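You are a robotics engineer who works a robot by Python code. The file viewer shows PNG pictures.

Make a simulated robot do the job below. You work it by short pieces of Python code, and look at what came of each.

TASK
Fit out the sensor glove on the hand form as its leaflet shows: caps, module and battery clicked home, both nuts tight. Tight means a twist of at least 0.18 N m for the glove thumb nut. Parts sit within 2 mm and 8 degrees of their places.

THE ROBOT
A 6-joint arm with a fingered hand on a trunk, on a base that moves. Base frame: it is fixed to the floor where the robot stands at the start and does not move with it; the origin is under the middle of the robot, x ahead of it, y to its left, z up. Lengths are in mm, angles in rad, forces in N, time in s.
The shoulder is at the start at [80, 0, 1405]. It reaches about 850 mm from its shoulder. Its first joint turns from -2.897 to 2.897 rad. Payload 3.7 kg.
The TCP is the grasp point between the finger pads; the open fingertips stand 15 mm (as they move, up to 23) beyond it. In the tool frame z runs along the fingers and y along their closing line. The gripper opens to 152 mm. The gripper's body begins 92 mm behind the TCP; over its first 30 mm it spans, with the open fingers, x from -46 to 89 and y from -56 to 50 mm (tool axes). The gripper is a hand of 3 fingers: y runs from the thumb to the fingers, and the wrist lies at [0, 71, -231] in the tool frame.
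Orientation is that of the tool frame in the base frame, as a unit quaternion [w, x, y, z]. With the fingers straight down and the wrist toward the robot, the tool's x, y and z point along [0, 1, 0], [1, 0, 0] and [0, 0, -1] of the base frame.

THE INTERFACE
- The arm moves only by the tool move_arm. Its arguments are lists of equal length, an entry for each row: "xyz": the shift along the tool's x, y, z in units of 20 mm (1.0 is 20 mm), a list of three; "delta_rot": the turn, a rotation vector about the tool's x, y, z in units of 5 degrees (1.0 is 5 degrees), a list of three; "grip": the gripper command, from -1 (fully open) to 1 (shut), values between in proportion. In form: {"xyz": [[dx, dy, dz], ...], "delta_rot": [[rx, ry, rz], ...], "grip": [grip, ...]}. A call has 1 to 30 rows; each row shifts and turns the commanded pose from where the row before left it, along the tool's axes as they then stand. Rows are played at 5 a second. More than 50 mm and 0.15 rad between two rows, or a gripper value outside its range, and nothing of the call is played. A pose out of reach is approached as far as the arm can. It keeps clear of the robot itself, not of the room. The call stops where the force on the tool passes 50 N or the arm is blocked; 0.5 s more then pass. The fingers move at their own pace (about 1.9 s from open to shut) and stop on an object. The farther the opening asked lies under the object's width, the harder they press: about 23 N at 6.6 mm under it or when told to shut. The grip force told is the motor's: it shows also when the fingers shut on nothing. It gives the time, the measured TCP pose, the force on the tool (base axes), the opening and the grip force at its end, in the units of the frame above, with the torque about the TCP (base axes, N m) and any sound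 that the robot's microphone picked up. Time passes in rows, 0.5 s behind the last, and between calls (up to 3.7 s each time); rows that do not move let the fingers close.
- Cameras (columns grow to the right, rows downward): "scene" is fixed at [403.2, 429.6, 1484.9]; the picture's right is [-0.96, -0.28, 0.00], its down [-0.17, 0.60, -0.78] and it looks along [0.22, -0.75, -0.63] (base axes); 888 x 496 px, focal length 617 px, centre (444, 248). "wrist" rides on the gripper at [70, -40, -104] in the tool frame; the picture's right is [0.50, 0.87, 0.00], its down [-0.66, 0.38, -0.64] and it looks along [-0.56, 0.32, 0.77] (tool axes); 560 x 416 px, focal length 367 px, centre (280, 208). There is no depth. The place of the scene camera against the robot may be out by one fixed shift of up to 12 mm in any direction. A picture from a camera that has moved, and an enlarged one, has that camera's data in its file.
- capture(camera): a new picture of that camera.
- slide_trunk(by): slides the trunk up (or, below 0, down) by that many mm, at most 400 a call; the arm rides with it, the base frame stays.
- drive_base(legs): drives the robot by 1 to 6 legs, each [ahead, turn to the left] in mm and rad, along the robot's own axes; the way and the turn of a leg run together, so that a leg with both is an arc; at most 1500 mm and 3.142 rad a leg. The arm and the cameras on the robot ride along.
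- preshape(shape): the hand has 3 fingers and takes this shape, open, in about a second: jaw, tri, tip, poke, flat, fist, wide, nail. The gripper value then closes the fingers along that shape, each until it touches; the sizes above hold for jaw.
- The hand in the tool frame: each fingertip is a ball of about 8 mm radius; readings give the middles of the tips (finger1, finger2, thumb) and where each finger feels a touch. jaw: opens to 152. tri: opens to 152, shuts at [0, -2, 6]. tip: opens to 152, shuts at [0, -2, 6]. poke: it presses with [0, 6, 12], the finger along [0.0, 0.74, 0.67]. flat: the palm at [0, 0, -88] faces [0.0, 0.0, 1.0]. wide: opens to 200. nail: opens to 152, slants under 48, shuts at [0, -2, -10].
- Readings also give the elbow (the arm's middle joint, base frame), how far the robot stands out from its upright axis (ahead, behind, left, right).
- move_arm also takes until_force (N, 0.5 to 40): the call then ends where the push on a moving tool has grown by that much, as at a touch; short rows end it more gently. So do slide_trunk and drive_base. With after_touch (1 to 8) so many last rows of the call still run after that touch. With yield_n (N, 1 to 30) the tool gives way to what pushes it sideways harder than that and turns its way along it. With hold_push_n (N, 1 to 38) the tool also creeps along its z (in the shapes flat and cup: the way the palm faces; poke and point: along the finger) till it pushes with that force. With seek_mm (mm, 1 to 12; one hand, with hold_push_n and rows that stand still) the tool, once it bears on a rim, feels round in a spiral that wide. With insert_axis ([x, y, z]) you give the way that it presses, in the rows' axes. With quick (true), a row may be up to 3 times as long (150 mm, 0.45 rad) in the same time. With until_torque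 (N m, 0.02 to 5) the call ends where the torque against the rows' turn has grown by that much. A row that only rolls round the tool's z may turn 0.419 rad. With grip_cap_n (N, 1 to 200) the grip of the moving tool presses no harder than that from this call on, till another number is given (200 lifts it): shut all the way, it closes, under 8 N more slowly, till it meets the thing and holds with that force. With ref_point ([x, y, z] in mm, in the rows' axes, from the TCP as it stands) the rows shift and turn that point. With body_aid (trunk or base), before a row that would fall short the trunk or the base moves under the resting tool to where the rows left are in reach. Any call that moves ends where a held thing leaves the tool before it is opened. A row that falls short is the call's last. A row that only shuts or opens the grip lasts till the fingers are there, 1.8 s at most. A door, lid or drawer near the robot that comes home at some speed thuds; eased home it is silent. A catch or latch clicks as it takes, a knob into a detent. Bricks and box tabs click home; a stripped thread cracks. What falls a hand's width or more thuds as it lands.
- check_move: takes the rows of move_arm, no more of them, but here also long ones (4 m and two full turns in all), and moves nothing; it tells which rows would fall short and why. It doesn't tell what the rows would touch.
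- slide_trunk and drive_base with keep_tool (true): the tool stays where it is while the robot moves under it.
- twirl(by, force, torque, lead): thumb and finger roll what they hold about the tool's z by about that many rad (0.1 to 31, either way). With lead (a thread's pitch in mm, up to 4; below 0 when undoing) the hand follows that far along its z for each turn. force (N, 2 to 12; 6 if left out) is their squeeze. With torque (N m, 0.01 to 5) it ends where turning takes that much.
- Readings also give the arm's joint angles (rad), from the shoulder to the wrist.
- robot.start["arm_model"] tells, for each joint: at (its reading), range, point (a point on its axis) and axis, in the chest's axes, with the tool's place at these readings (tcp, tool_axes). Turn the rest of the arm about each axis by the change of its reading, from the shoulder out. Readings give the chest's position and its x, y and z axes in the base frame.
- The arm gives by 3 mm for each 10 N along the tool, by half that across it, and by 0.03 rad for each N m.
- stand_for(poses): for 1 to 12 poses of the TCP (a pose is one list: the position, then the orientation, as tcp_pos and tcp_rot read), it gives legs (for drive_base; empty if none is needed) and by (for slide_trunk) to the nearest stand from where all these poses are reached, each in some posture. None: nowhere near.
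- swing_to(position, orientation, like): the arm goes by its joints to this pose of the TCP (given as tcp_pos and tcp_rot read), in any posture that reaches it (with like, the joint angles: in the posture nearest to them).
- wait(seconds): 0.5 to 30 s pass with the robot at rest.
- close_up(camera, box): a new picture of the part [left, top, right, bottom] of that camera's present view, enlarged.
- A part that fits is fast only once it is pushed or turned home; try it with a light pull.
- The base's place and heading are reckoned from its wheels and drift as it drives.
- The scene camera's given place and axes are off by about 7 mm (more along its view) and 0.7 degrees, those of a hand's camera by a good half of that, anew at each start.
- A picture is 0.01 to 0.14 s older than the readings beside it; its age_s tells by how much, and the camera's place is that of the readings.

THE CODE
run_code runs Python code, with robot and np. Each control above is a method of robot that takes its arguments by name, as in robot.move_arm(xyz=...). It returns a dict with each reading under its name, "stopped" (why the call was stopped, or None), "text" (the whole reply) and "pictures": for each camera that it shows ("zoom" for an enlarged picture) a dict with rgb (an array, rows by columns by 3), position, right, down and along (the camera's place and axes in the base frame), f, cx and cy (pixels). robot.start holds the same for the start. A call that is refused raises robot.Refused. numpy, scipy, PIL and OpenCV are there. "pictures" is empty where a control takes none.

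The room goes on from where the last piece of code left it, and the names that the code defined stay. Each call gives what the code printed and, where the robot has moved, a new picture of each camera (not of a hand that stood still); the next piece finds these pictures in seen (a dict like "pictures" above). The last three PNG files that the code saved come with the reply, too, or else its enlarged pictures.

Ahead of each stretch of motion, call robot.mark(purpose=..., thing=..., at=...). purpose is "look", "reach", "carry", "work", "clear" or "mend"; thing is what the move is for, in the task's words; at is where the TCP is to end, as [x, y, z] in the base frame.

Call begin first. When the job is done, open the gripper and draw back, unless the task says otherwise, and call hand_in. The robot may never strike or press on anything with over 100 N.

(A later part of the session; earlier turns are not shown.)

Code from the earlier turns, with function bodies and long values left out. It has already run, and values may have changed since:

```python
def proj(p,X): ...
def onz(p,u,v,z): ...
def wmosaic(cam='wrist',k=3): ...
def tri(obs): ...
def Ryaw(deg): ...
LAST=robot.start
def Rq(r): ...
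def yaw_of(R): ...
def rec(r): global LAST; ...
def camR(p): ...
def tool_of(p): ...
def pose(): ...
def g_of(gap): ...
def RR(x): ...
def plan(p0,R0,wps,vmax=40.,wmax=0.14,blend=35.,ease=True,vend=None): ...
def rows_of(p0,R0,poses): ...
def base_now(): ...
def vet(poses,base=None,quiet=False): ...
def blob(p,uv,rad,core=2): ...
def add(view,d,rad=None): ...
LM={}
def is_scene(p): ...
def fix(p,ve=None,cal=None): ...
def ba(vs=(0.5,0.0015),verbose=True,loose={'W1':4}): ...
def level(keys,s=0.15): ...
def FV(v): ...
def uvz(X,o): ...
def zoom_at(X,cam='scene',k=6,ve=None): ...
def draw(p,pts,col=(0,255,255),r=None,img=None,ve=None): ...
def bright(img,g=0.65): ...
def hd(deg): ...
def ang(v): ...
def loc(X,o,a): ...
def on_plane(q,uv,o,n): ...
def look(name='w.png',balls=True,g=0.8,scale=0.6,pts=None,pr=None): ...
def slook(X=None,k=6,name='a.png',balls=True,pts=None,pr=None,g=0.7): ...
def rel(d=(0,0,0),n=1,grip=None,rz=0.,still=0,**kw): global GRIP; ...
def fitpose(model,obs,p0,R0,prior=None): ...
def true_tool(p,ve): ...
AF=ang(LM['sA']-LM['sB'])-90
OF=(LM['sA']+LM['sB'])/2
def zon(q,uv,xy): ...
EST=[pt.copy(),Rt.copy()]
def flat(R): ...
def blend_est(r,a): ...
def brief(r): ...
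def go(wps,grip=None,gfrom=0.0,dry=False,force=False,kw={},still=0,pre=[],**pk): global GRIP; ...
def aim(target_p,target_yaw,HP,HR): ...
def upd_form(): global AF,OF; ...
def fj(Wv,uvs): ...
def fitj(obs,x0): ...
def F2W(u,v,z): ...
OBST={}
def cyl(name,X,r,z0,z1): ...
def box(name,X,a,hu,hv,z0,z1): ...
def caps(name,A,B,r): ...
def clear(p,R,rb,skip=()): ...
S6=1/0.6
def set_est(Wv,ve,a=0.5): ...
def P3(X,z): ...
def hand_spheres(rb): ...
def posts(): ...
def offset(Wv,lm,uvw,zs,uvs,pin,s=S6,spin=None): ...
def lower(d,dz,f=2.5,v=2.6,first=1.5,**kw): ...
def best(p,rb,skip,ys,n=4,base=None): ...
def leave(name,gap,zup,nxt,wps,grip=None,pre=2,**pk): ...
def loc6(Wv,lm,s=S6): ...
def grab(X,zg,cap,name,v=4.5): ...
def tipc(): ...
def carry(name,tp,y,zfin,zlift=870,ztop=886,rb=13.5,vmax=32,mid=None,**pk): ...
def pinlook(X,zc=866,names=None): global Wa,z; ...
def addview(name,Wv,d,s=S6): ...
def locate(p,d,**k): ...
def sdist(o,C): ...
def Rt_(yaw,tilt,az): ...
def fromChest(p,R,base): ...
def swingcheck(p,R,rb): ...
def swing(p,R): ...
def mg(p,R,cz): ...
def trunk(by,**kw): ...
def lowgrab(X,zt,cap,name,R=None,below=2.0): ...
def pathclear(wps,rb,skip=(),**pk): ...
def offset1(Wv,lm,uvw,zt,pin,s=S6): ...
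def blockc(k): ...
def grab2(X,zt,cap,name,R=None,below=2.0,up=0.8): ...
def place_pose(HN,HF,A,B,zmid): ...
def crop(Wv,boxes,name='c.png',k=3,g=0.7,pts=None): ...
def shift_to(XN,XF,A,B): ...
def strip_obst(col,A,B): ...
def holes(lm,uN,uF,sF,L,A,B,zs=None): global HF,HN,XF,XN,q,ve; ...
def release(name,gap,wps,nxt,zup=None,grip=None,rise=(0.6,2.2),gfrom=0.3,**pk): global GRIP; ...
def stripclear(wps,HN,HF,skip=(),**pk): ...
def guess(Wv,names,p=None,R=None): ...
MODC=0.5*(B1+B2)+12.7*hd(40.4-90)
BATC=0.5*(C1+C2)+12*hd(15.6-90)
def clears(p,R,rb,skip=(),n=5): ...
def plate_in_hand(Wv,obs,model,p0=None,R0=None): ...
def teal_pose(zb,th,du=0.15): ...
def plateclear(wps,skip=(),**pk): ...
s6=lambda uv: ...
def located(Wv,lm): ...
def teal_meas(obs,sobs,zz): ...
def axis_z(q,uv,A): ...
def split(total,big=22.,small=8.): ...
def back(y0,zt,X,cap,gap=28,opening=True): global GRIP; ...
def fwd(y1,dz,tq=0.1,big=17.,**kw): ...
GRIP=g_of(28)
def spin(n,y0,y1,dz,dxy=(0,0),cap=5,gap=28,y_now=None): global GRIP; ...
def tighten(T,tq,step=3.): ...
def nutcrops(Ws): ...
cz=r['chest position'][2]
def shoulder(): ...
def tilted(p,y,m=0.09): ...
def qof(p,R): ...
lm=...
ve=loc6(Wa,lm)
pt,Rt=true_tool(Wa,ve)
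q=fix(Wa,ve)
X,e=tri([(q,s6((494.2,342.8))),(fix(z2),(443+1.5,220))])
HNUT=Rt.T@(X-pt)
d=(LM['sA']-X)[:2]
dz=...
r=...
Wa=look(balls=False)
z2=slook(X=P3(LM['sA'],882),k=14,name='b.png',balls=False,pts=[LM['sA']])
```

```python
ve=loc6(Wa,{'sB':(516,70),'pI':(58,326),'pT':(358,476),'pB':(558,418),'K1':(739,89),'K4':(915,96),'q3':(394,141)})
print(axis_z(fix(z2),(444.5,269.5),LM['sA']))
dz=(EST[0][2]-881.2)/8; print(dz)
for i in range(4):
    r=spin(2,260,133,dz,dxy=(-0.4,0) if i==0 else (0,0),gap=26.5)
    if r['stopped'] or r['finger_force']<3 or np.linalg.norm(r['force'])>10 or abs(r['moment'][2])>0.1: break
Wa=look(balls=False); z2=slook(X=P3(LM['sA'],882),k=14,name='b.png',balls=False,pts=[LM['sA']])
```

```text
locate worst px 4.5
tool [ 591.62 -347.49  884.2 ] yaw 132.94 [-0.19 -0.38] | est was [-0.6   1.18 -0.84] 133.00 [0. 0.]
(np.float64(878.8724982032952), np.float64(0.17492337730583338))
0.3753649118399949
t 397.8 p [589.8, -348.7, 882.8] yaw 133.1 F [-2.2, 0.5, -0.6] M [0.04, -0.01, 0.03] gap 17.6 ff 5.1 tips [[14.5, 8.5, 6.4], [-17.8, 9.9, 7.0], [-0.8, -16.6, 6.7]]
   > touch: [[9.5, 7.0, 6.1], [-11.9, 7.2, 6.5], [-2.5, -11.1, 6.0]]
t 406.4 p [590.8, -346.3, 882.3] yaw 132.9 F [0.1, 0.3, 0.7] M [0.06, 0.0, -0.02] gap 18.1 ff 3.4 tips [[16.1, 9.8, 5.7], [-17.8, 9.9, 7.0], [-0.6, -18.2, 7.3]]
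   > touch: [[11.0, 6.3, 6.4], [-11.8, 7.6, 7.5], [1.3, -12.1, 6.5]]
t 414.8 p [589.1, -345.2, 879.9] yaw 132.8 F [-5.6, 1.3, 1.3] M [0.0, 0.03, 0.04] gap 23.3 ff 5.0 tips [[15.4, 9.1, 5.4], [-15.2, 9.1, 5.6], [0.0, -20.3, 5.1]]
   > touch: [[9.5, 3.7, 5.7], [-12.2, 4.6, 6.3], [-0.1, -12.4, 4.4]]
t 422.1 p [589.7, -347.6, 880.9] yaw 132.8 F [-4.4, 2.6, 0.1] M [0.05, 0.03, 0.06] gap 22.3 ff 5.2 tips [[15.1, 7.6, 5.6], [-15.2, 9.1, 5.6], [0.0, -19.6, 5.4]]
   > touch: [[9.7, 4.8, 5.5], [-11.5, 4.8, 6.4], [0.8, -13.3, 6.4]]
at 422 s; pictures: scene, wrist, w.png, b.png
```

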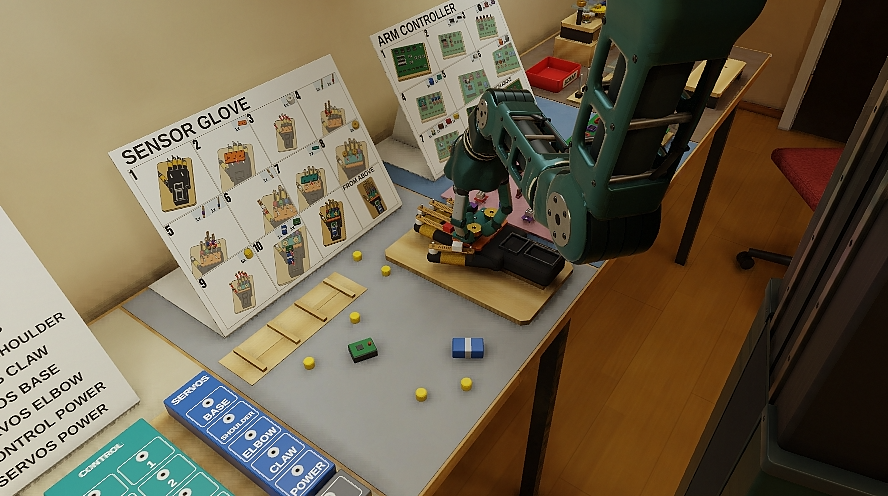

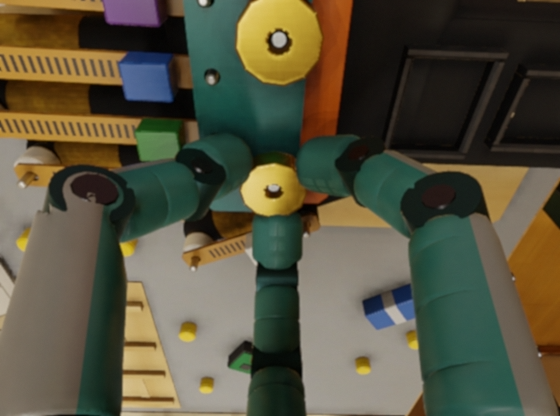

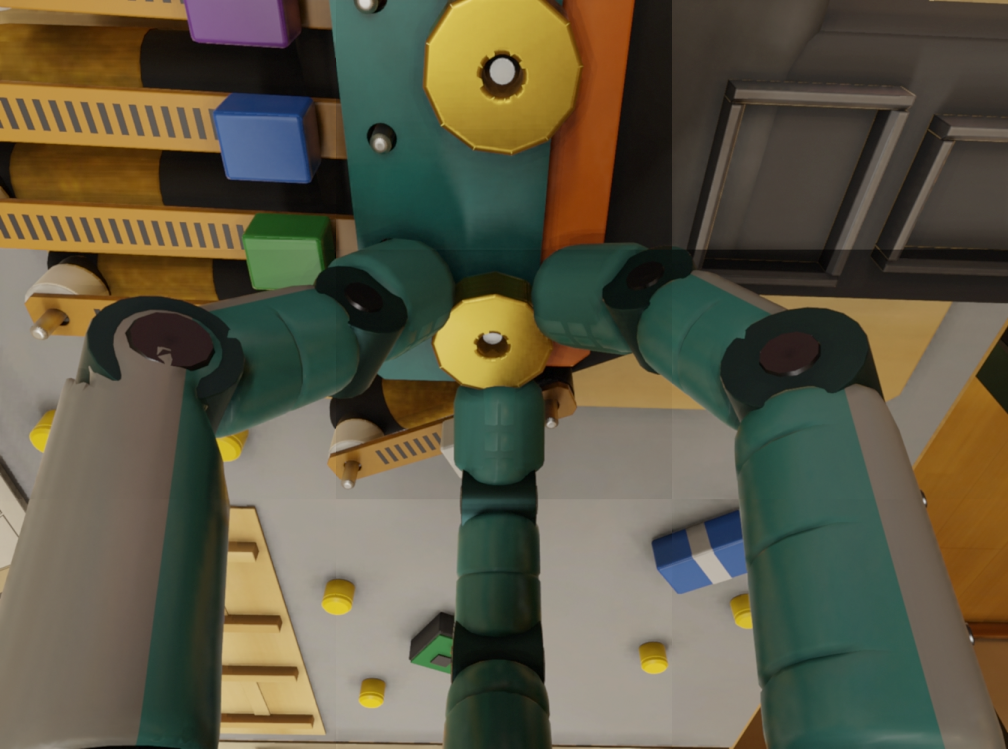

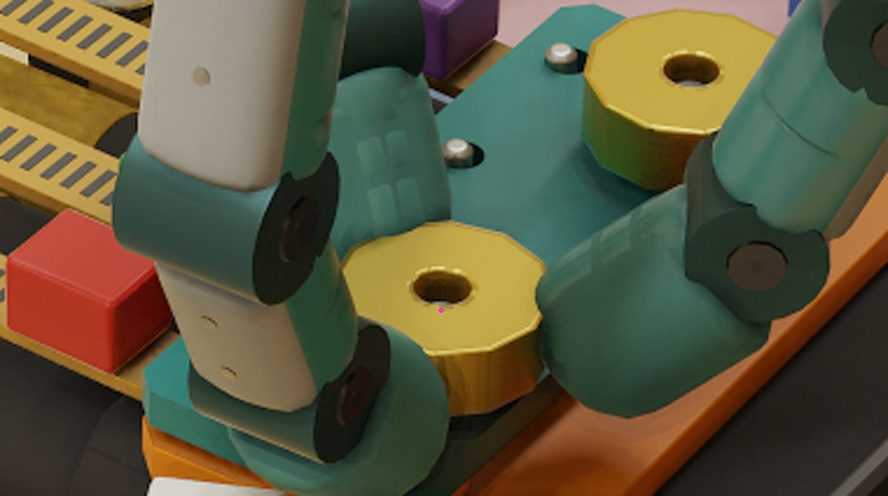

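```python
ve=loc6(Wa,{'sB':(503,70),'pI':(38,334),'pT':(348,484),'pB':(552,423),'K1':(734,87),'K4':(914,94),'q3':(378,143)})
print(axis_z(fix(z2),(443.5,287),LM['sA']))
XS=EST[0][:2]; EST[1]=Ryaw(133); zt=min(EST[0][2],881.0)
def back(y0,zt,X,cap,gap=26.5,opening=True):
    global GRIP
    y=yaw_of(EST[1]); rows=split((y0-y)%360,big=23.8)
    d=EST[1].T@(P3(X,zt)-EST[0]); go_=g_of(gap)
    xyz=([[0,0,0]] if opening else [])+[(d/20).tolist()]+[[0,0,0]]*len(rows)
    rot=([[0,0,0]] if opening else [])+[[0,0,-a/5] for a in rows]+[[0,0,0]]
    g=[go_]*(len(xyz)-1)+[1]
    r=rec(robot.move_arm(xyz=xyz,delta_rot=rot,grip=g,grip_cap_n=cap)); GRIP=1
    EST[0],EST[1]=P3(X,zt),Ryaw(y0); return r
for i in range(4):
    r=back(258,zt,XS,8)
    if r['stopped'] or r['finger_gap']<15: break
    r=fwd(134,0.0,tq=0.1,big=13.)
    if r['stopped']: break
Wa=look(balls=False); z2=slook(X=P3(LM['sA'],882),k=14,name='b.png',balls=False,pts=[LM['sA']])
```

```text
locate worst px 6.1
tool [ 589.99 -345.92  880.57] yaw 132.74 [-0.46  0.04] | est was [ 1.23 -1.57  0.63] 133.00 [0. 0.]
(np.float64(876.3341964228401), np.float64(0.14585673241401315))
t 425.5 p [592.1, -346.2, 881.9] yaw -101.8 F [0.0, 0.8, -1.0] M [-0.05, 0.02, 0.01] gap 24.9 ff 5.2 tips [[14.9, 8.5, 5.2], [-17.4, 10.1, 5.4], [-0.1, -19.3, 6.0]]
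   > touch: [[8.7, 5.5, 5.5], [-12.1, 8.4, 6.2], [0.3, -12.8, 5.1]]
t 428.4 p [590.8, -347.9, 881.3] yaw 133.8 F [-3.5, -0.5, -0.6] M [-0.01, 0.03, 0.02] gap 23.3 ff 7.6 tips [[14.9, 8.5, 5.2], [-17.1, 10.1, 6.2], [-0.5, -18.0, 4.7]]
   > touch: [[10.5, 6.0, 5.3], [-11.0, 7.8, 5.9], [-1.0, -13.1, 5.0]]
t 431.0 p [593.4, -349.1, 881.1] yaw -101.5 F [0.9, -0.7, 0.1] M [0.02, -0.02, -0.02] gap 24.1 ff 4.0 tips [[14.5, 8.1, 6.3], [-17.1, 10.1, 6.2], [-0.2, -21.5, 6.2]]
   > touch: [[8.1, 6.0, 5.5], [-11.0, 7.0, 6.0], [-2.0, -13.5, 5.9]]
t 433.7 p [589.1, -346.9, 880.9] yaw 134.0 F [-4.0, -0.2, 1.1] M [0.0, 0.05, 0.05] gap 23.7 ff 7.5 tips [[14.5, 8.1, 6.3], [-16.8, 9.1, 4.9], [0.2, -18.7, 5.2]]
   > touch: [[8.2, 5.2, 5.9], [-11.5, 5.5, 4.4], [-1.0, -13.1, 4.9]]
t 436.7 p [590.2, -348.0, 881.0] yaw -101.8 F [0.7, -0.6, 0.0] M [-0.01, -0.02, -0.01] gap 24.6 ff 5.3 tips [[15.2, 9.0, 6.1], [-17.6, 10.1, 5.0], [0.0, -18.7, 5.9]]
   > touch: [[9.9, 3.9, 6.1], [-12.9, 4.8, 4.6], [0.2, -13.1, 5.9]]
t 438.7 p [589.3, -348.4, 880.9] yaw -170.9 F [-3.7, -0.2, -0.7] M [0.02, 0.02, 0.05] gap 23.7 ff 7.9 tips [[14.1, 8.7, 5.6], [-17.6, 10.1, 5.0], [0.0, -18.7, 5.9]]
   > touch: [[11.3, 3.7, 4.7], [-14.1, 4.9, 5.1], [-0.2, -13.5, 5.8]]
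   > stopped in row 7: the torque grew by the amount asked; the commanded pose is now the measured one
at 439 s; pictures: scene, wrist, w.png, b.png
```

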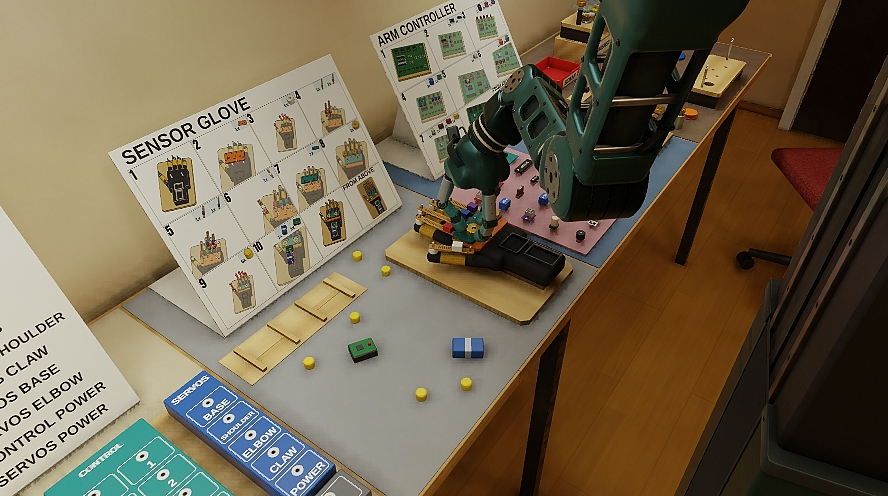

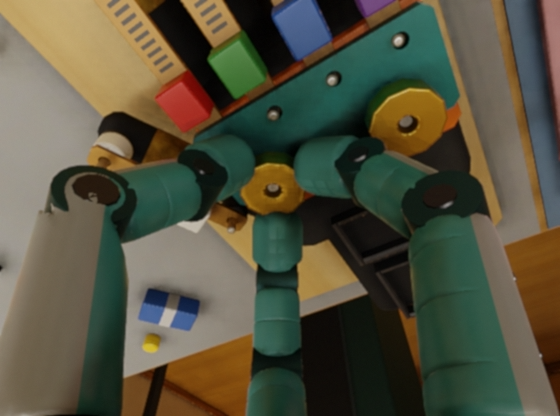

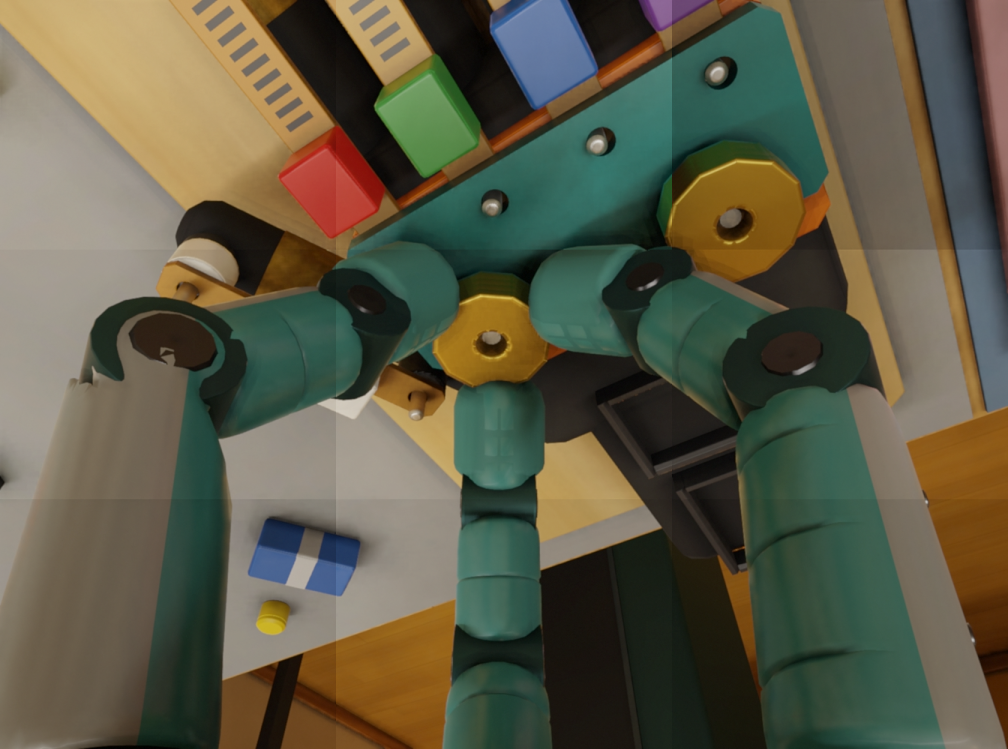

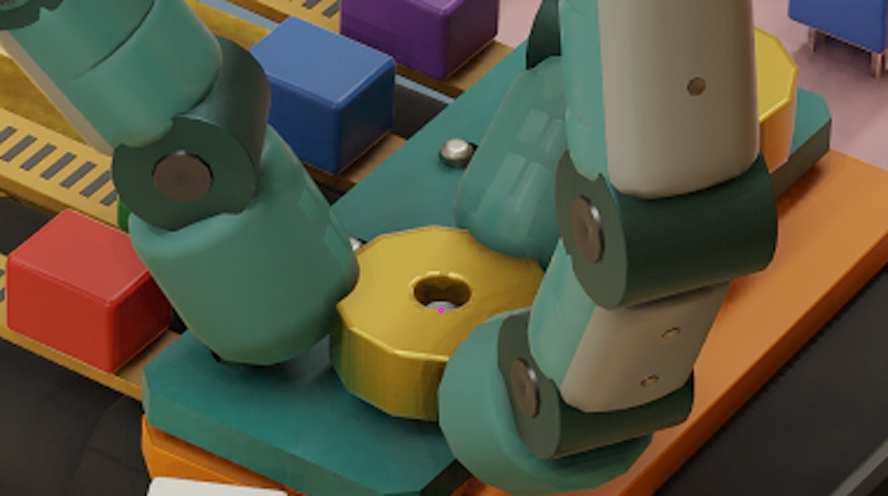

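```python
W_a=Wa; n=18
r=rec(robot.move_arm(xyz=[[0,0,0]]*(n+4),delta_rot=[[0,0,0]]*4+[[0,0,3/5]]*n,grip=[1]*(n+4),until_torque=0.24,grip_cap_n=21))
EST[1]=Ryaw(yaw_of(Rq(r)))
Wa=look(balls=False); nutcrops([W_a,Wa]); z2=slook(X=P3(LM['sA'],882),k=14,name='b.png',balls=False,pts=[LM['sA']])
```

```text
t 444.0 p [589.7, -347.2, 880.9] yaw 163.3 F [-2.9, -0.6, 0.0] M [0.0, 0.01, 0.24] gap 24.2 ff 21.3 tips [[12.8, 7.8, 5.2], [-15.9, 9.0, 4.9], [0.0, -19.3, 4.7]]
   > touch: [[9.2, 3.6, 5.1], [-12.2, 4.9, 5.0], [0.9, -13.9, 5.4]]
   > stopped in row 14: the torque grew by the amount asked; the commanded pose is now the measured one
at 444 s; pictures: scene, wrist, w.png, c.png, b.png
```

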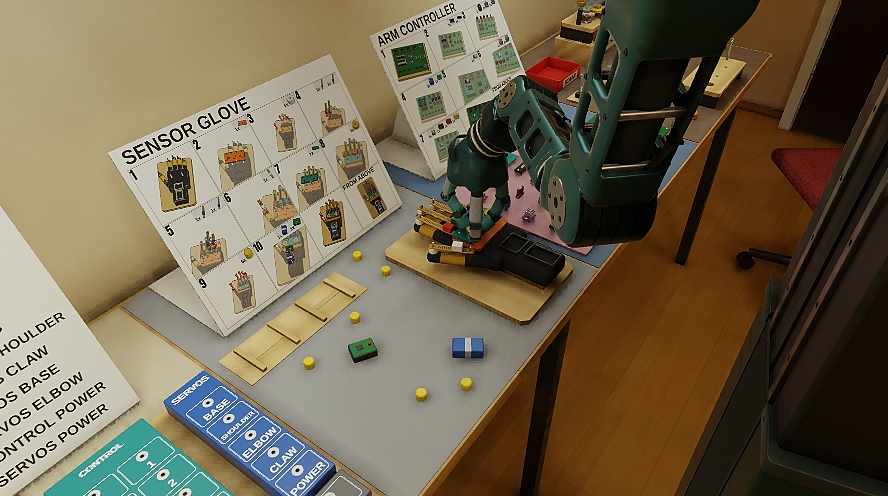

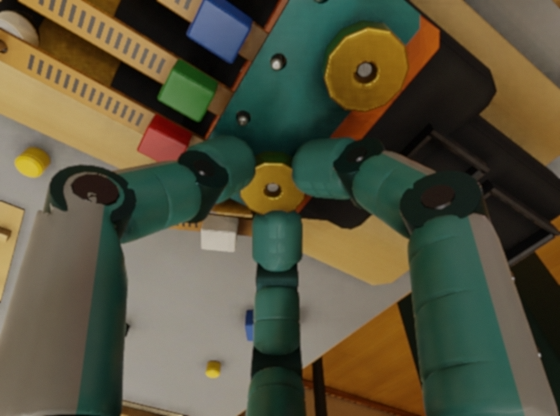

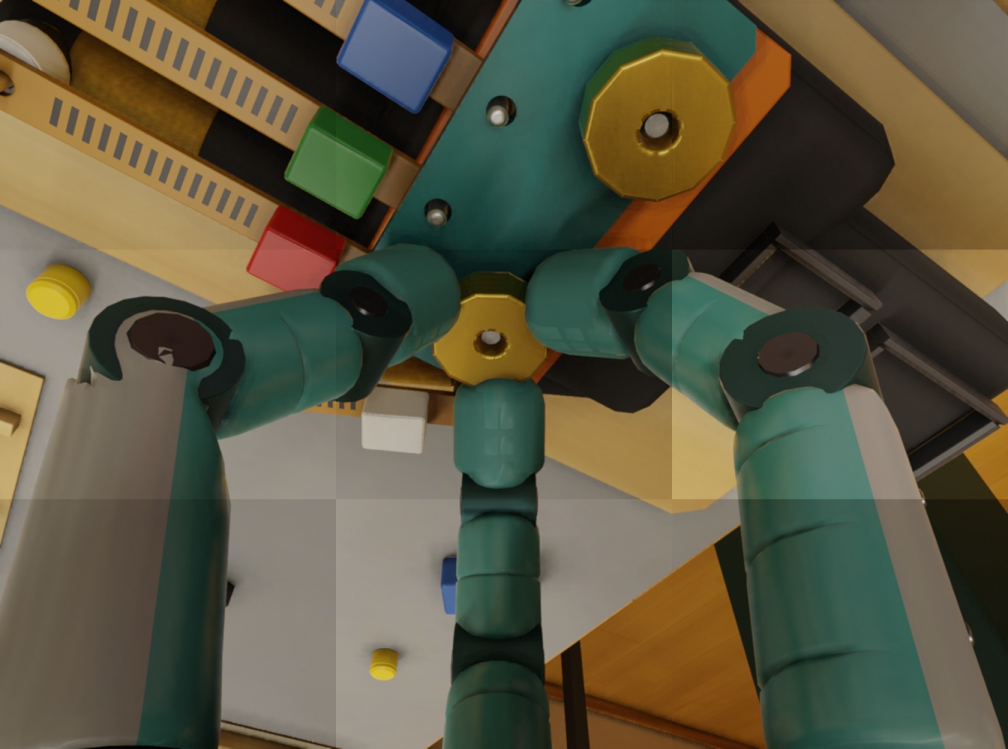

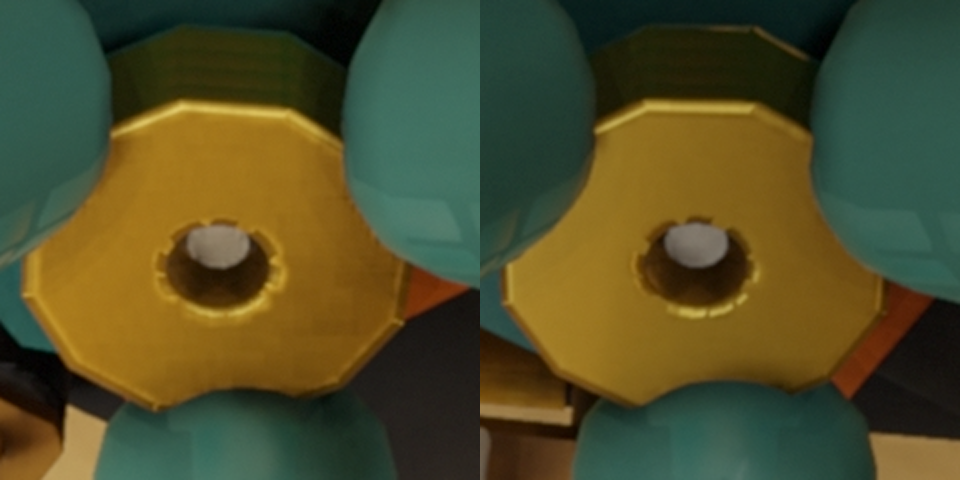

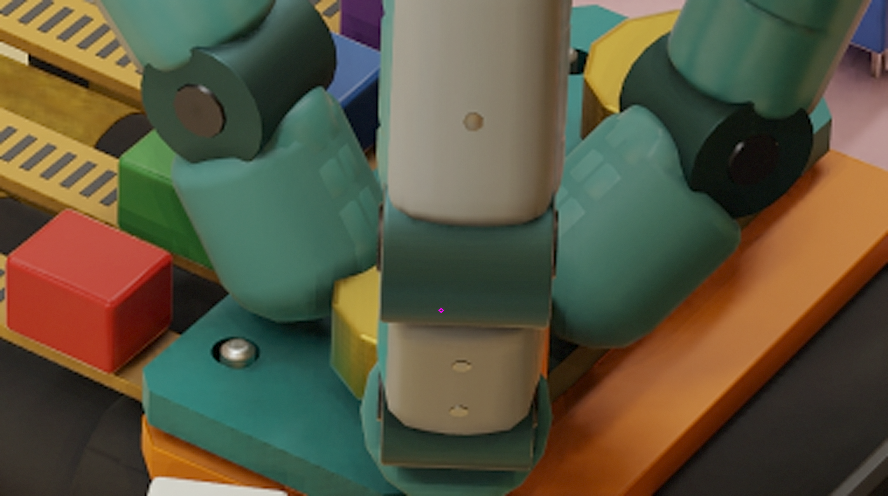

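```python
cyl('nutA',LM['sA'],13,862,875.8)
for k in ('strip_red','strip_green','strip_blue','strip_purple','strip_white'): print(k,OBST[k][1:])
def ranges(ys):
    out=[];s=None
    for y in ys:
        if s is None: s=e=y
        elif y-e<=5: e=y
        else: out.append((s,e)); s=e=y
    return out+([(s,e)] if s is not None else [])
for czz in (1475.7,1455,1435):
    print('trunk',czz)
    for k in ('c1','c2','c3','c4','c5','c6'):
        print('  ',k,ranges([yy for yy in range(0,360,5) if min(mg(P3(LM[k],zz),yy,czz) for zz in (813,850))>0.08 and clear(P3(LM[k],815.3),Ryaw(yy),19,(k,))[0]>3]))
    for k in ('pI','pM','pR','pL','pT','pB'):
        print('  ',k,ranges([yy for yy in range(0,360,5) if min(mg(P3(LM[k],zz),yy,czz) for zz in (870,897))>0.08]))
    print('   module',ranges([yy for yy in range(0,360,5) if min(mg(P3(MODC,zz),yy,czz) for zz in (814,845))>0.06]),'batt',ranges([yy for yy in range(0,360,5) if min(mg(P3(BATC,zz),yy,czz) for zz in (814,850))>0.06]))
    print('   socket1',ranges([yy for yy in range(0,360,5) if min(mg(F2W(-62,0,zz),yy,czz) for zz in (866,890))>0.06]),'socket2',ranges([yy for yy in range(0,360,5) if min(mg(F2W(-115,0,zz),yy,czz) for zz in (866,890))>0.06]))
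```

```text
strip_red (array([ 653.26, -357.96]), np.float64(-19.320881435260787), np.float64(47.79838807350635), 6, 855, 857.8)
strip_green (array([ 651.93, -382.82]), np.float64(-19.374498816203364), np.float64(54.72852630797382), 6, 855, 857.8)
strip_blue (array([ 640.59, -404.03]), np.float64(-19.61074912910702), np.float64(51.606876918609046), 6, 855, 857.8)
strip_purple (array([ 622.85, -423.43]), np.float64(-19.64469622896368), np.float64(40.99223296857034), 6, 855, 857.8)
strip_white (array([ 616.86, -306.23]), np.float64(5.932177575202229), np.float64(36.827251719829675), 6, 855, 857.8)
trunk 1475.7
   c1 [(35, 150), (170, 285)]
   c2 [(55, 165), (185, 295)]
   c3 [(60, 165), (180, 280)]
   c4 [(50, 150), (165, 265)]
   c5 []
   c6 []
   pI [(40, 120), (145, 225)]
   pM [(60, 120), (140, 200)]
   pR [(60, 115), (140, 195)]
   pL [(55, 115), (135, 195)]
   pT [(20, 125), (145, 250)]
   pB [(20, 115), (140, 235)]
   module [(35, 155), (175, 300)] batt [(30, 135), (150, 255)]
   socket1 [(0, 105), (125, 230)] socket2 [(0, 95), (120, 215)]
trunk 1455
   c1 [(30, 150), (170, 290)]
   c2 [(40, 165), (185, 305)]
   c3 [(70, 165), (180, 275)]
   c4 [(60, 150), (165, 260)]
   c5 [(100, 120)]
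   c6 []
   pI [(30, 120), (145, 235)]
   pM [(45, 120), (140, 215)]
   pR [(50, 115), (140, 205)]
   pL [(45, 115), (135, 205)]
   pT [(30, 125), (145, 240)]
   pB [(25, 115), (140, 225)]
   module [(45, 155), (175, 285)] batt [(40, 135), (150, 250)]
   socket1 [(10, 105), (125, 220)] socket2 [(5, 95), (120, 210)]
trunk 1435
   c1 [(40, 145), (170, 275)]
   c2 [(55, 165), (185, 290)]
   c3 [(75, 165), (180, 270)]
   c4 [(65, 150), (165, 250)]
   c5 [(85, 120)]
   c6 []
   pI [(15, 120), (145, 250)]
   pM [(35, 120), (145, 225)]
   pR [(40, 115), (140, 220)]
   pL [(30, 110), (135, 215)]
   pT [(35, 120), (145, 235)]
   pB [(35, 115), (140, 220)]
   module [(55, 155), (175, 275)] batt [(45, 135), (150, 240)]
   socket1 [(15, 105), (125, 215)] socket2 [(15, 95), (120, 200)]
at 444 s; pictures: none, as the robot has not moved
```

```python
own={'pI':('strip_red','spI'),'pM':('strip_green','spM'),'pR':('strip_blue','spR'),'pL':('strip_purple','spL'),'pT':('strip_white','spT'),'pB':('strip_white',)}
def capclear(k,capped,zt=873.3,rb=17,skip_own=True):
    for c_ in capped: cyl('cap'+c_,LM[c_],7.6,857.7,868.8)
    sk=(k,'post'+k)+(own[k] if skip_own else own[k][1:])
    out=[(yy,)+clear(P3(LM[k],zt),Ryaw(yy),rb,sk) for yy in range(130,250,5)]
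    for c_ in capped: OBST.pop('cap'+c_)
    return out
for k,capped in (('pM',[]),('pM',['pI','pR']),('pR',[]),('pR',['pM']),('pR',['pM','pL']),('pI',['pM']),('pL',['pR']),('pT',[])):
    o=capclear(k,capped); print(k,capped,sorted(o,key=lambda t:-t[1])[:5])
for zt in (873.3,876,878,880,882):
    o=capclear('pB',[],zt=zt,rb=14.5); print('pB',zt,sorted(o,key=lambda t:-t[1])[:4])
```

```text
pM [] [(230, 6.4, 'strip_blue'), (235, 5.8, 'strip_blue'), (225, 5.2, 'strip_blue'), (240, 4.3, 'strip_blue'), (220, 4.1, 'strip_blue')]
pM ['pI', 'pR'] [(230, 3.5, 'cappR'), (235, 2.3, 'cappI'), (225, 1.9, 'cappR'), (240, 0.5, 'cappI'), (220, 0.2, 'cappR')]
pR [] [(195, 2.4, 'strip_green'), (190, 1.8, 'strip_green'), (200, 1.4, 'strip_green'), (185, 1.0, 'strip_green'), (205, 0.6, 'strip_green')]
pR ['pM'] [(185, 1.0, 'strip_green'), (180, 0.4, 'strip_green'), (175, 0.1, 'strip_green'), (170, 0.0, 'strip_green'), (190, 0.0, 'cappM')]
pR ['pM', 'pL'] [(185, 0.9, 'cappL'), (190, 0.0, 'cappM'), (180, -1.2, 'cappL'), (195, -1.7, 'cappM'), (175, -3.3, 'cappL')]
pI ['pM'] [(145, 0.2, 'strip_green'), (150, 0.0, 'strip_green'), (155, 0.0, 'strip_green'), (160, 0.0, 'strip_green'), (165, 0.0, 'strip_green')]
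pL ['pR'] [(175, 0.2, 'strip_blue'), (130, 0.0, 'strip_blue'), (135, 0.0, 'strip_blue'), (140, 0.0, 'strip_blue'), (145, 0.0, 'strip_blue')]
pT [] [(205, 6.4, 'block_red'), (170, 6.0, 'tealp'), (200, 5.9, 'block_red'), (165, 5.8, 'block_white'), (180, 5.8, 'tealp')]
pB 873.3 [(140, -3.8, 'block_white'), (135, -4.1, 'tealp'), (130, -4.8, 'tealp'), (145, -5.0, 'block_white')]
pB 876 [(130, -2.2, 'nutA'), (135, -2.2, 'block_white'), (140, -3.4, 'block_white'), (245, -4.3, 'nutA')]
pB 878 [(135, -1.4, 'block_white'), (130, -1.8, 'nutA'), (140, -2.5, 'block_white'), (145, -3.4, 'block_white')]
pB 880 [(135, -0.2, 'block_white'), (130, -1.2, 'nutA'), (140, -1.2, 'block_white'), (145, -2.0, 'block_white')]
pB 882 [(135, 1.1, 'nutA'), (140, 0.4, 'block_white'), (145, -0.3, 'block_white'), (130, -0.6, 'nutA')]
at 444 s; pictures: none, as the robot has not moved
```

```python
robot.mark(purpose='clear',thing='second thumb nut',at=[float(LM['sA'][0]),float(LM['sA'][1]),900.])
r=rel(grip=g_of(29),n=1,grip_cap_n=6)
EST[0]=np.array([590.3,-346.8,880.7]); EST[1]=Ryaw(163.2)
yaw=205; PG=LM['c1'].copy()
wps=[(P3(EST[0],901),EST[1]),((650,-268,897),183),(P3(PG,856)+[-6,-8,0],yaw),(P3(PG,828),yaw)]
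pc=pathclear(wps,23,blend=22,skip=('nutA','op0','op1','tealp')); print(pc)
robot.mark(purpose='reach',thing='yellow cap',at=[float(PG[0]),float(PG[1]),828.])
r=go(wps,grip=g_of(23),gfrom=0.35,vmax=34,blend=22)
Wa=look(pts=[LM[k] for k in ['c1','c2','c3','c4','c6','bc1','bc2']]); z=slook(X=P3(PG,812),pts=[LM['c1']])
zA=slook(X=F2W(8,0,868),k=10,name='b.png',balls=False)
```

```text
t 444.8 p [590.5, -346.6, 881.0] yaw 163.2 F [-1.4, 0.4, 0.3] M [0.04, -0.02, 0.0] gap 26.8 ff 0.2 tips [[16.3, 8.3, 6.1], [-18.3, 11.2, 6.1], [1.2, -20.7, 5.1]]
   > mean force: [-3.06, -0.13, 0.49]
   > touch: [[10.1, 5.7, 6.0], [-11.8, 5.7, 6.0], -]
(6.4, 'block_red', 1)
rows 11 min margin 0.76 at 4 max jump 0.09 q_end [ 0.41  0.14  0.    1.23  0.66 -1.04  1.93]
t 447.3 p [728.6, -168.9, 828.8] yaw -155.3 F [-0.1, 0.4, -0.7] M [-0.01, 0.02, 0.03] gap 23.5 ff 0.1 tips [[17.3, 10.9, 6.2], [-16.3, 9.0, 5.4], [-0.2, -20.2, 6.6]]
   read-est [-0.74 -2.3   0.48] [-0.39  0.25 -0.24]
at 447 s; pictures: scene, wrist, w.png, a.png, b.png
```

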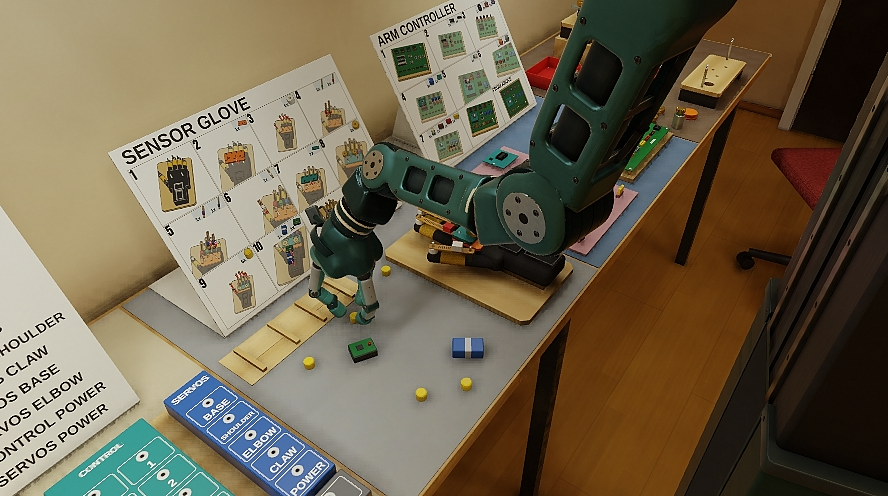

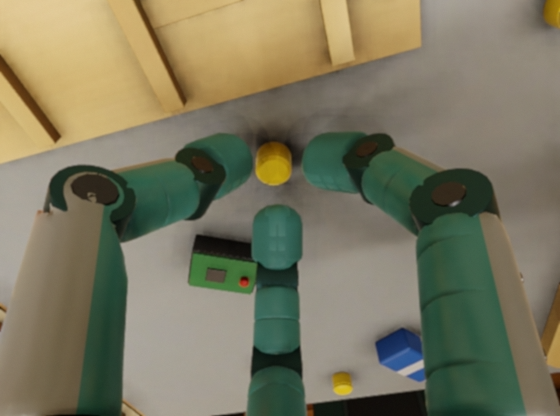

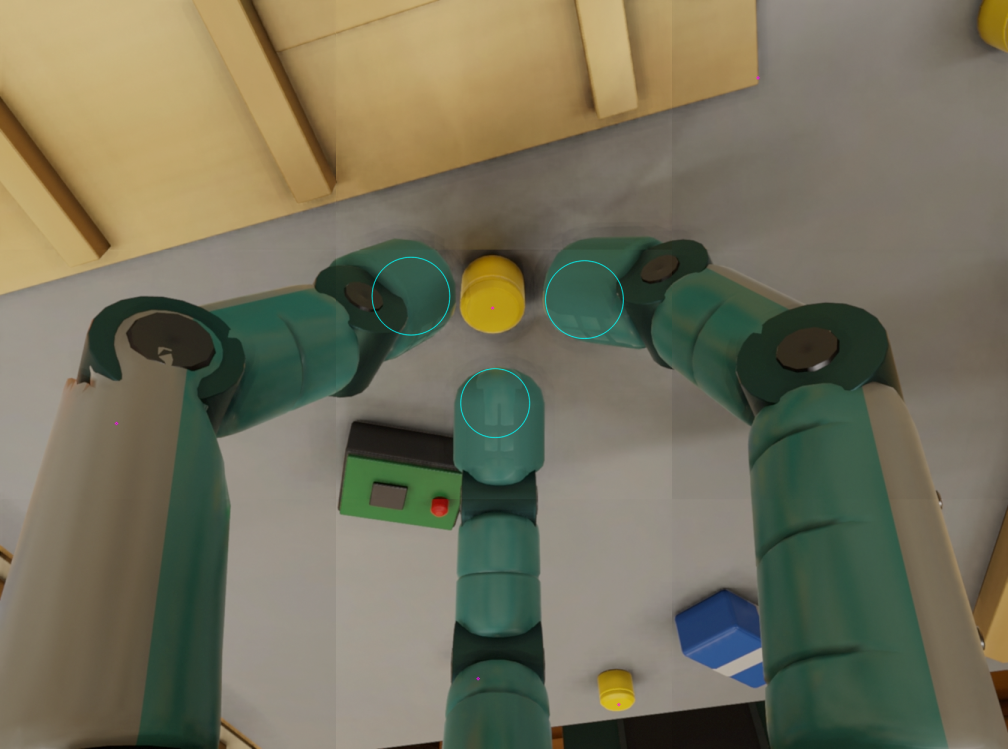

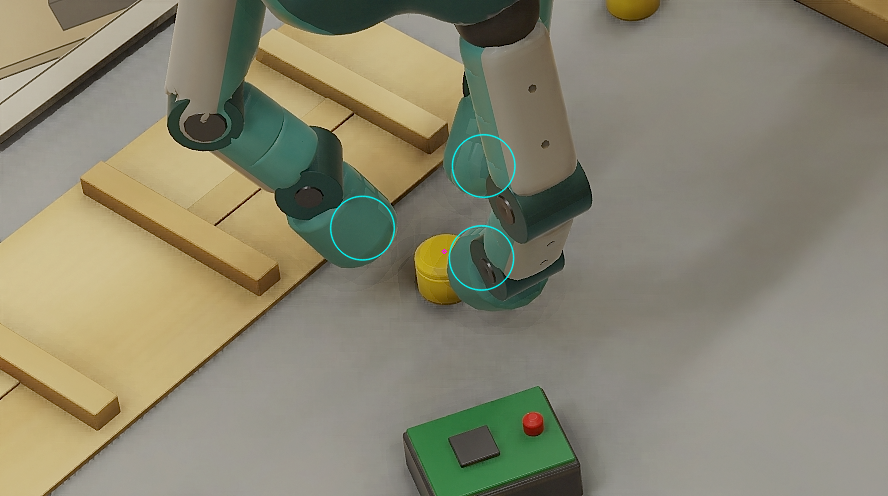

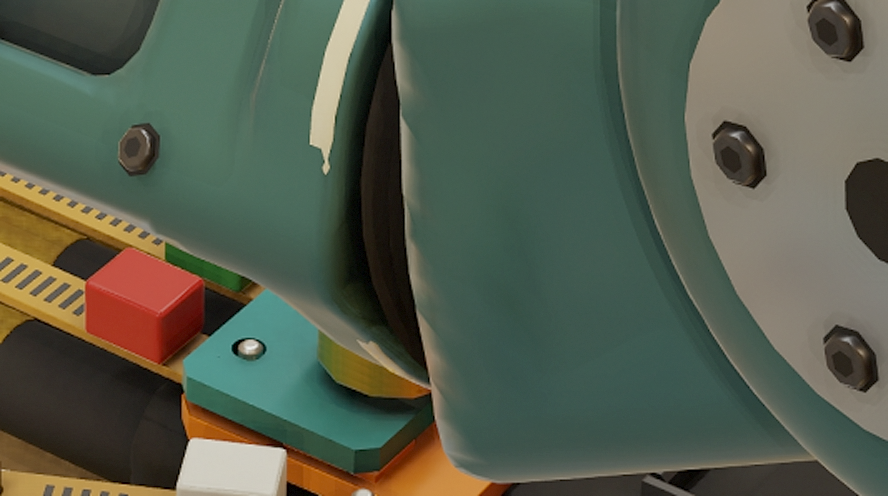

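```python
crop(Wa,[(493,310),(757,84),(617,702),(352,423)])
```

```text
at 447 s; pictures: c.png
```

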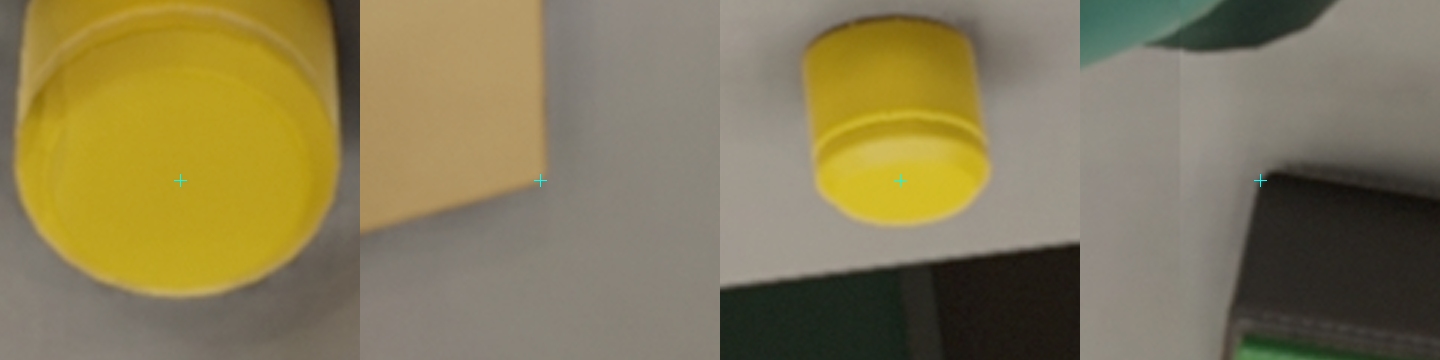

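```python
ve=loc6(Wa,{'c1':(492.8,310.1),'bc1':(758.4,84),'c4':(617.4,705)})
def grab3(X,zt,cap,name,R=None,below=1.8,up=0.3,f=2.2):
    robot.mark(purpose='reach',thing=name,at=[float(X[0]),float(X[1]),zt+up])
    R=flat(EST[1]) if R is None else R
    p0,R0=EST; h=p0[2]-zt
    zs=list(np.linspace(p0[2],zt+2.6,max(2,int(np.ceil((h-2.6)/4.5))+1))[1:])+list(np.arange(zt+1.3,zt-below-0.01,-1.0))
    poses=[(P3(X,zz),R) for zz in zs]; poses.append((P3(X,zs[-1]+up),R)); xyz,rot=rows_of(p0,R0,poses)
    r=rec(robot.move_arm(xyz=xyz,delta_rot=rot,grip=[GRIP]*len(xyz),until_force=f,after_touch=1))
    zm=(r['tcp_pos'][2]+pose()[0][2])/2; EST[0],EST[1]=P3(X,0.5*(zm+zt+up)),R.copy(); print('z',zm,r['stopped'])
    if zm>zt+up+2.5: print('stopped high',zm); EST[0][2]=zm; return False
    r=rel(grip=1,still=1,grip_cap_n=cap); return r['finger_gap']>4
ok=grab3(LM['c1'],815.2,6,'yellow cap',R=Ryaw(205)); print(ok)
Wa=look(pts=[LM[k] for k in ['c1','c4','bc1']]); z=slook(X=P3(PG,812),k=12,pts=[LM['c1']],balls=False)
```

```text
locate worst px 0.9
tool [ 730.22 -166.43  828.48] yaw -155.05 [-0.17 -0.21] | est was [-0.76  0.39 -0.29] -155.10 [-0.1  -0.16]
t 449.3 p [730.1, -166.2, 816.4] yaw -155.2 F [0.1, 0.0, 1.1] M [0.01, 0.01, -0.01] gap 24.3 ff 0.0 tips [[17.3, 10.9, 6.2], [-16.6, 9.6, 5.9], [-0.2, -20.2, 6.6]]
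   > touch: [-, [-16.2, 8.5, 14.9], -]
   > a touch in row 7; it went on from row 8
z 815.9446495575133 None
t 450.6 p [728.9, -163.5, 815.3] yaw -155.2 F [-0.4, -1.0, -0.5] M [-0.03, -0.04, 0.01] gap 12.8 ff 5.6 tips [[11.9, 7.1, 6.7], [-12.5, 7.2, 5.7], [0.5, -12.8, 4.9]]
   > mean force: [-0.22, -0.36, 0.92]
   > touch: [[6.4, 5.4, 6.4], [-7.1, 4.5, 5.9], [-0.5, -5.5, 5.4]]
True
at 451 s; pictures: scene, wrist, w.png, a.png
```

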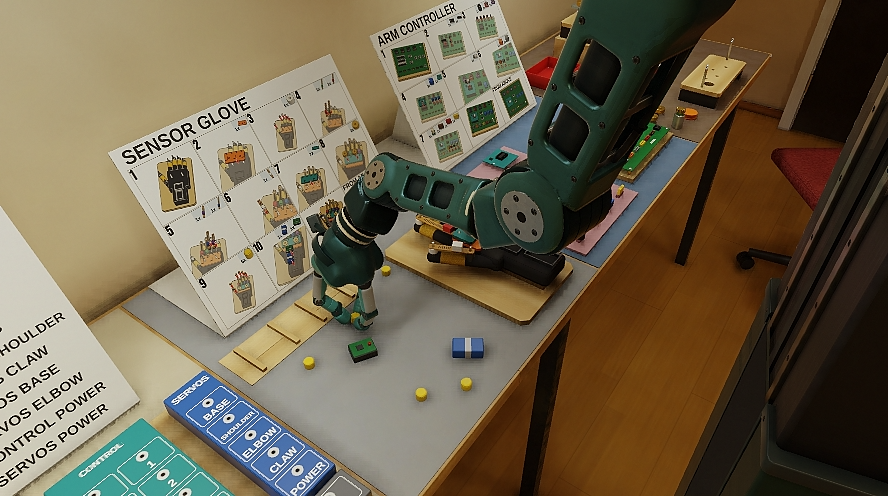

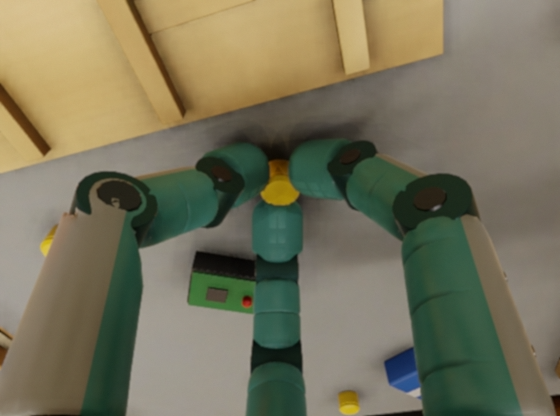

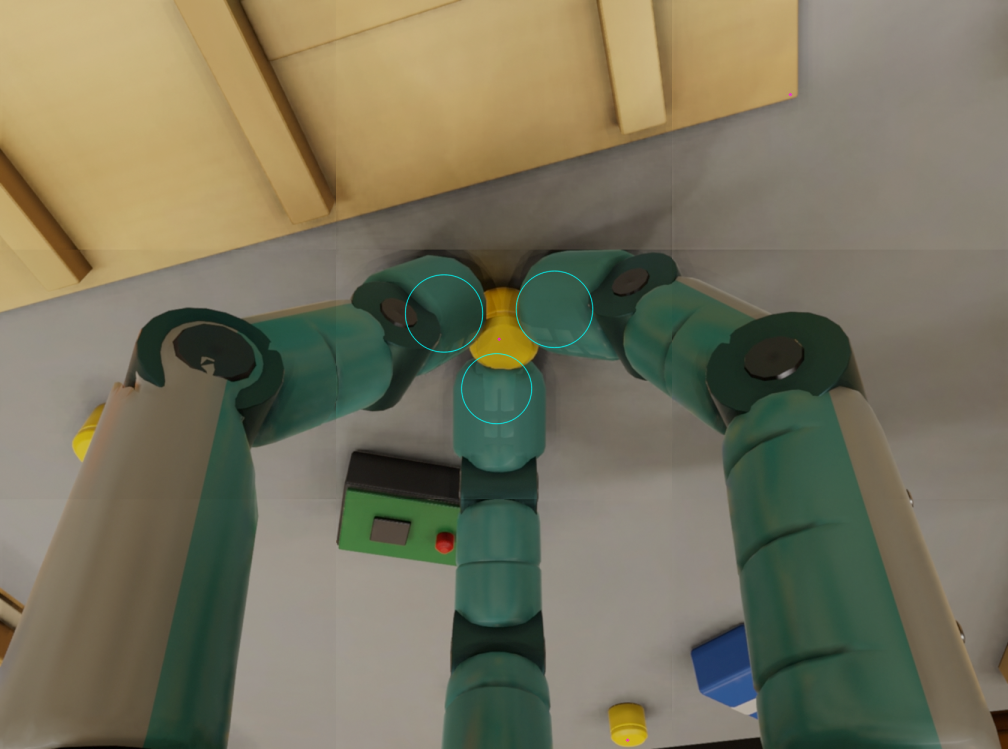

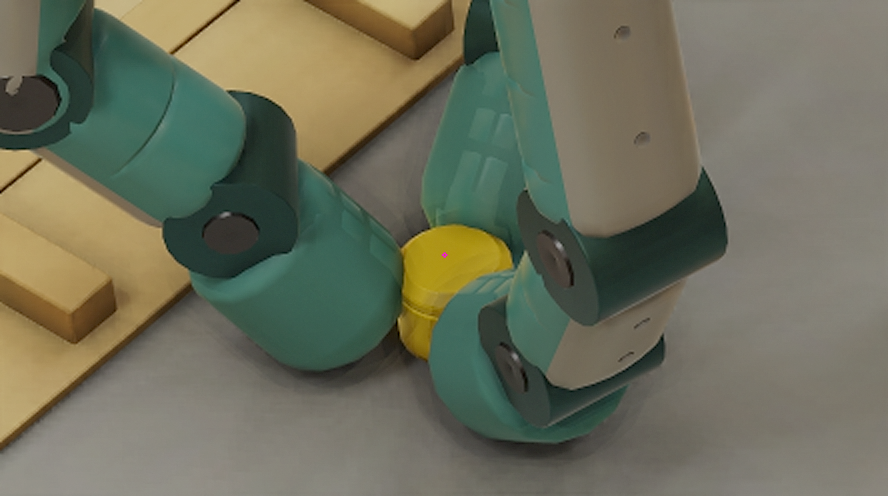

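```python
OBST.pop('c1',None)
robot.mark(purpose='carry',thing='yellow cap',at=[float(LM['pT'][0]),float(LM['pT'][1]),873.3])
p=EST[0].copy()
r=go([(p+[0,0,6],EST[1]),(p+[-2,-4,28],EST[1])],vmax=10)
Wa=look(balls=False); z=slook(balls=False); crop(Wa,[(503,345)])
print(LAST['finger_gap'],LAST.get('grip_force'))
```

```text
rows 5 min margin 0.91 at 4 max jump 0.05 q_end [ 0.43  0.13  0.    1.31  0.64 -1.1   1.97]
t 452.0 p [726.7, -170.1, 843.8] yaw -155.2 F [-0.1, -0.1, 0.4] M [0.0, 0.01, -0.04] gap 12.9 ff 6.4 tips [[11.9, 7.1, 6.7], [-12.5, 7.2, 5.7], [-0.4, -11.8, 4.9]]
   > touch: [[6.0, 4.9, 5.7], [-7.2, 4.8, 6.6], [0.1, -6.0, 4.9]]
   read-est [-1.02 -0.48  0.27] [-0.16 -0.28 -0.2 ]
12.9 None
at 452 s; pictures: scene, wrist, w.png, a.png, c.png
```

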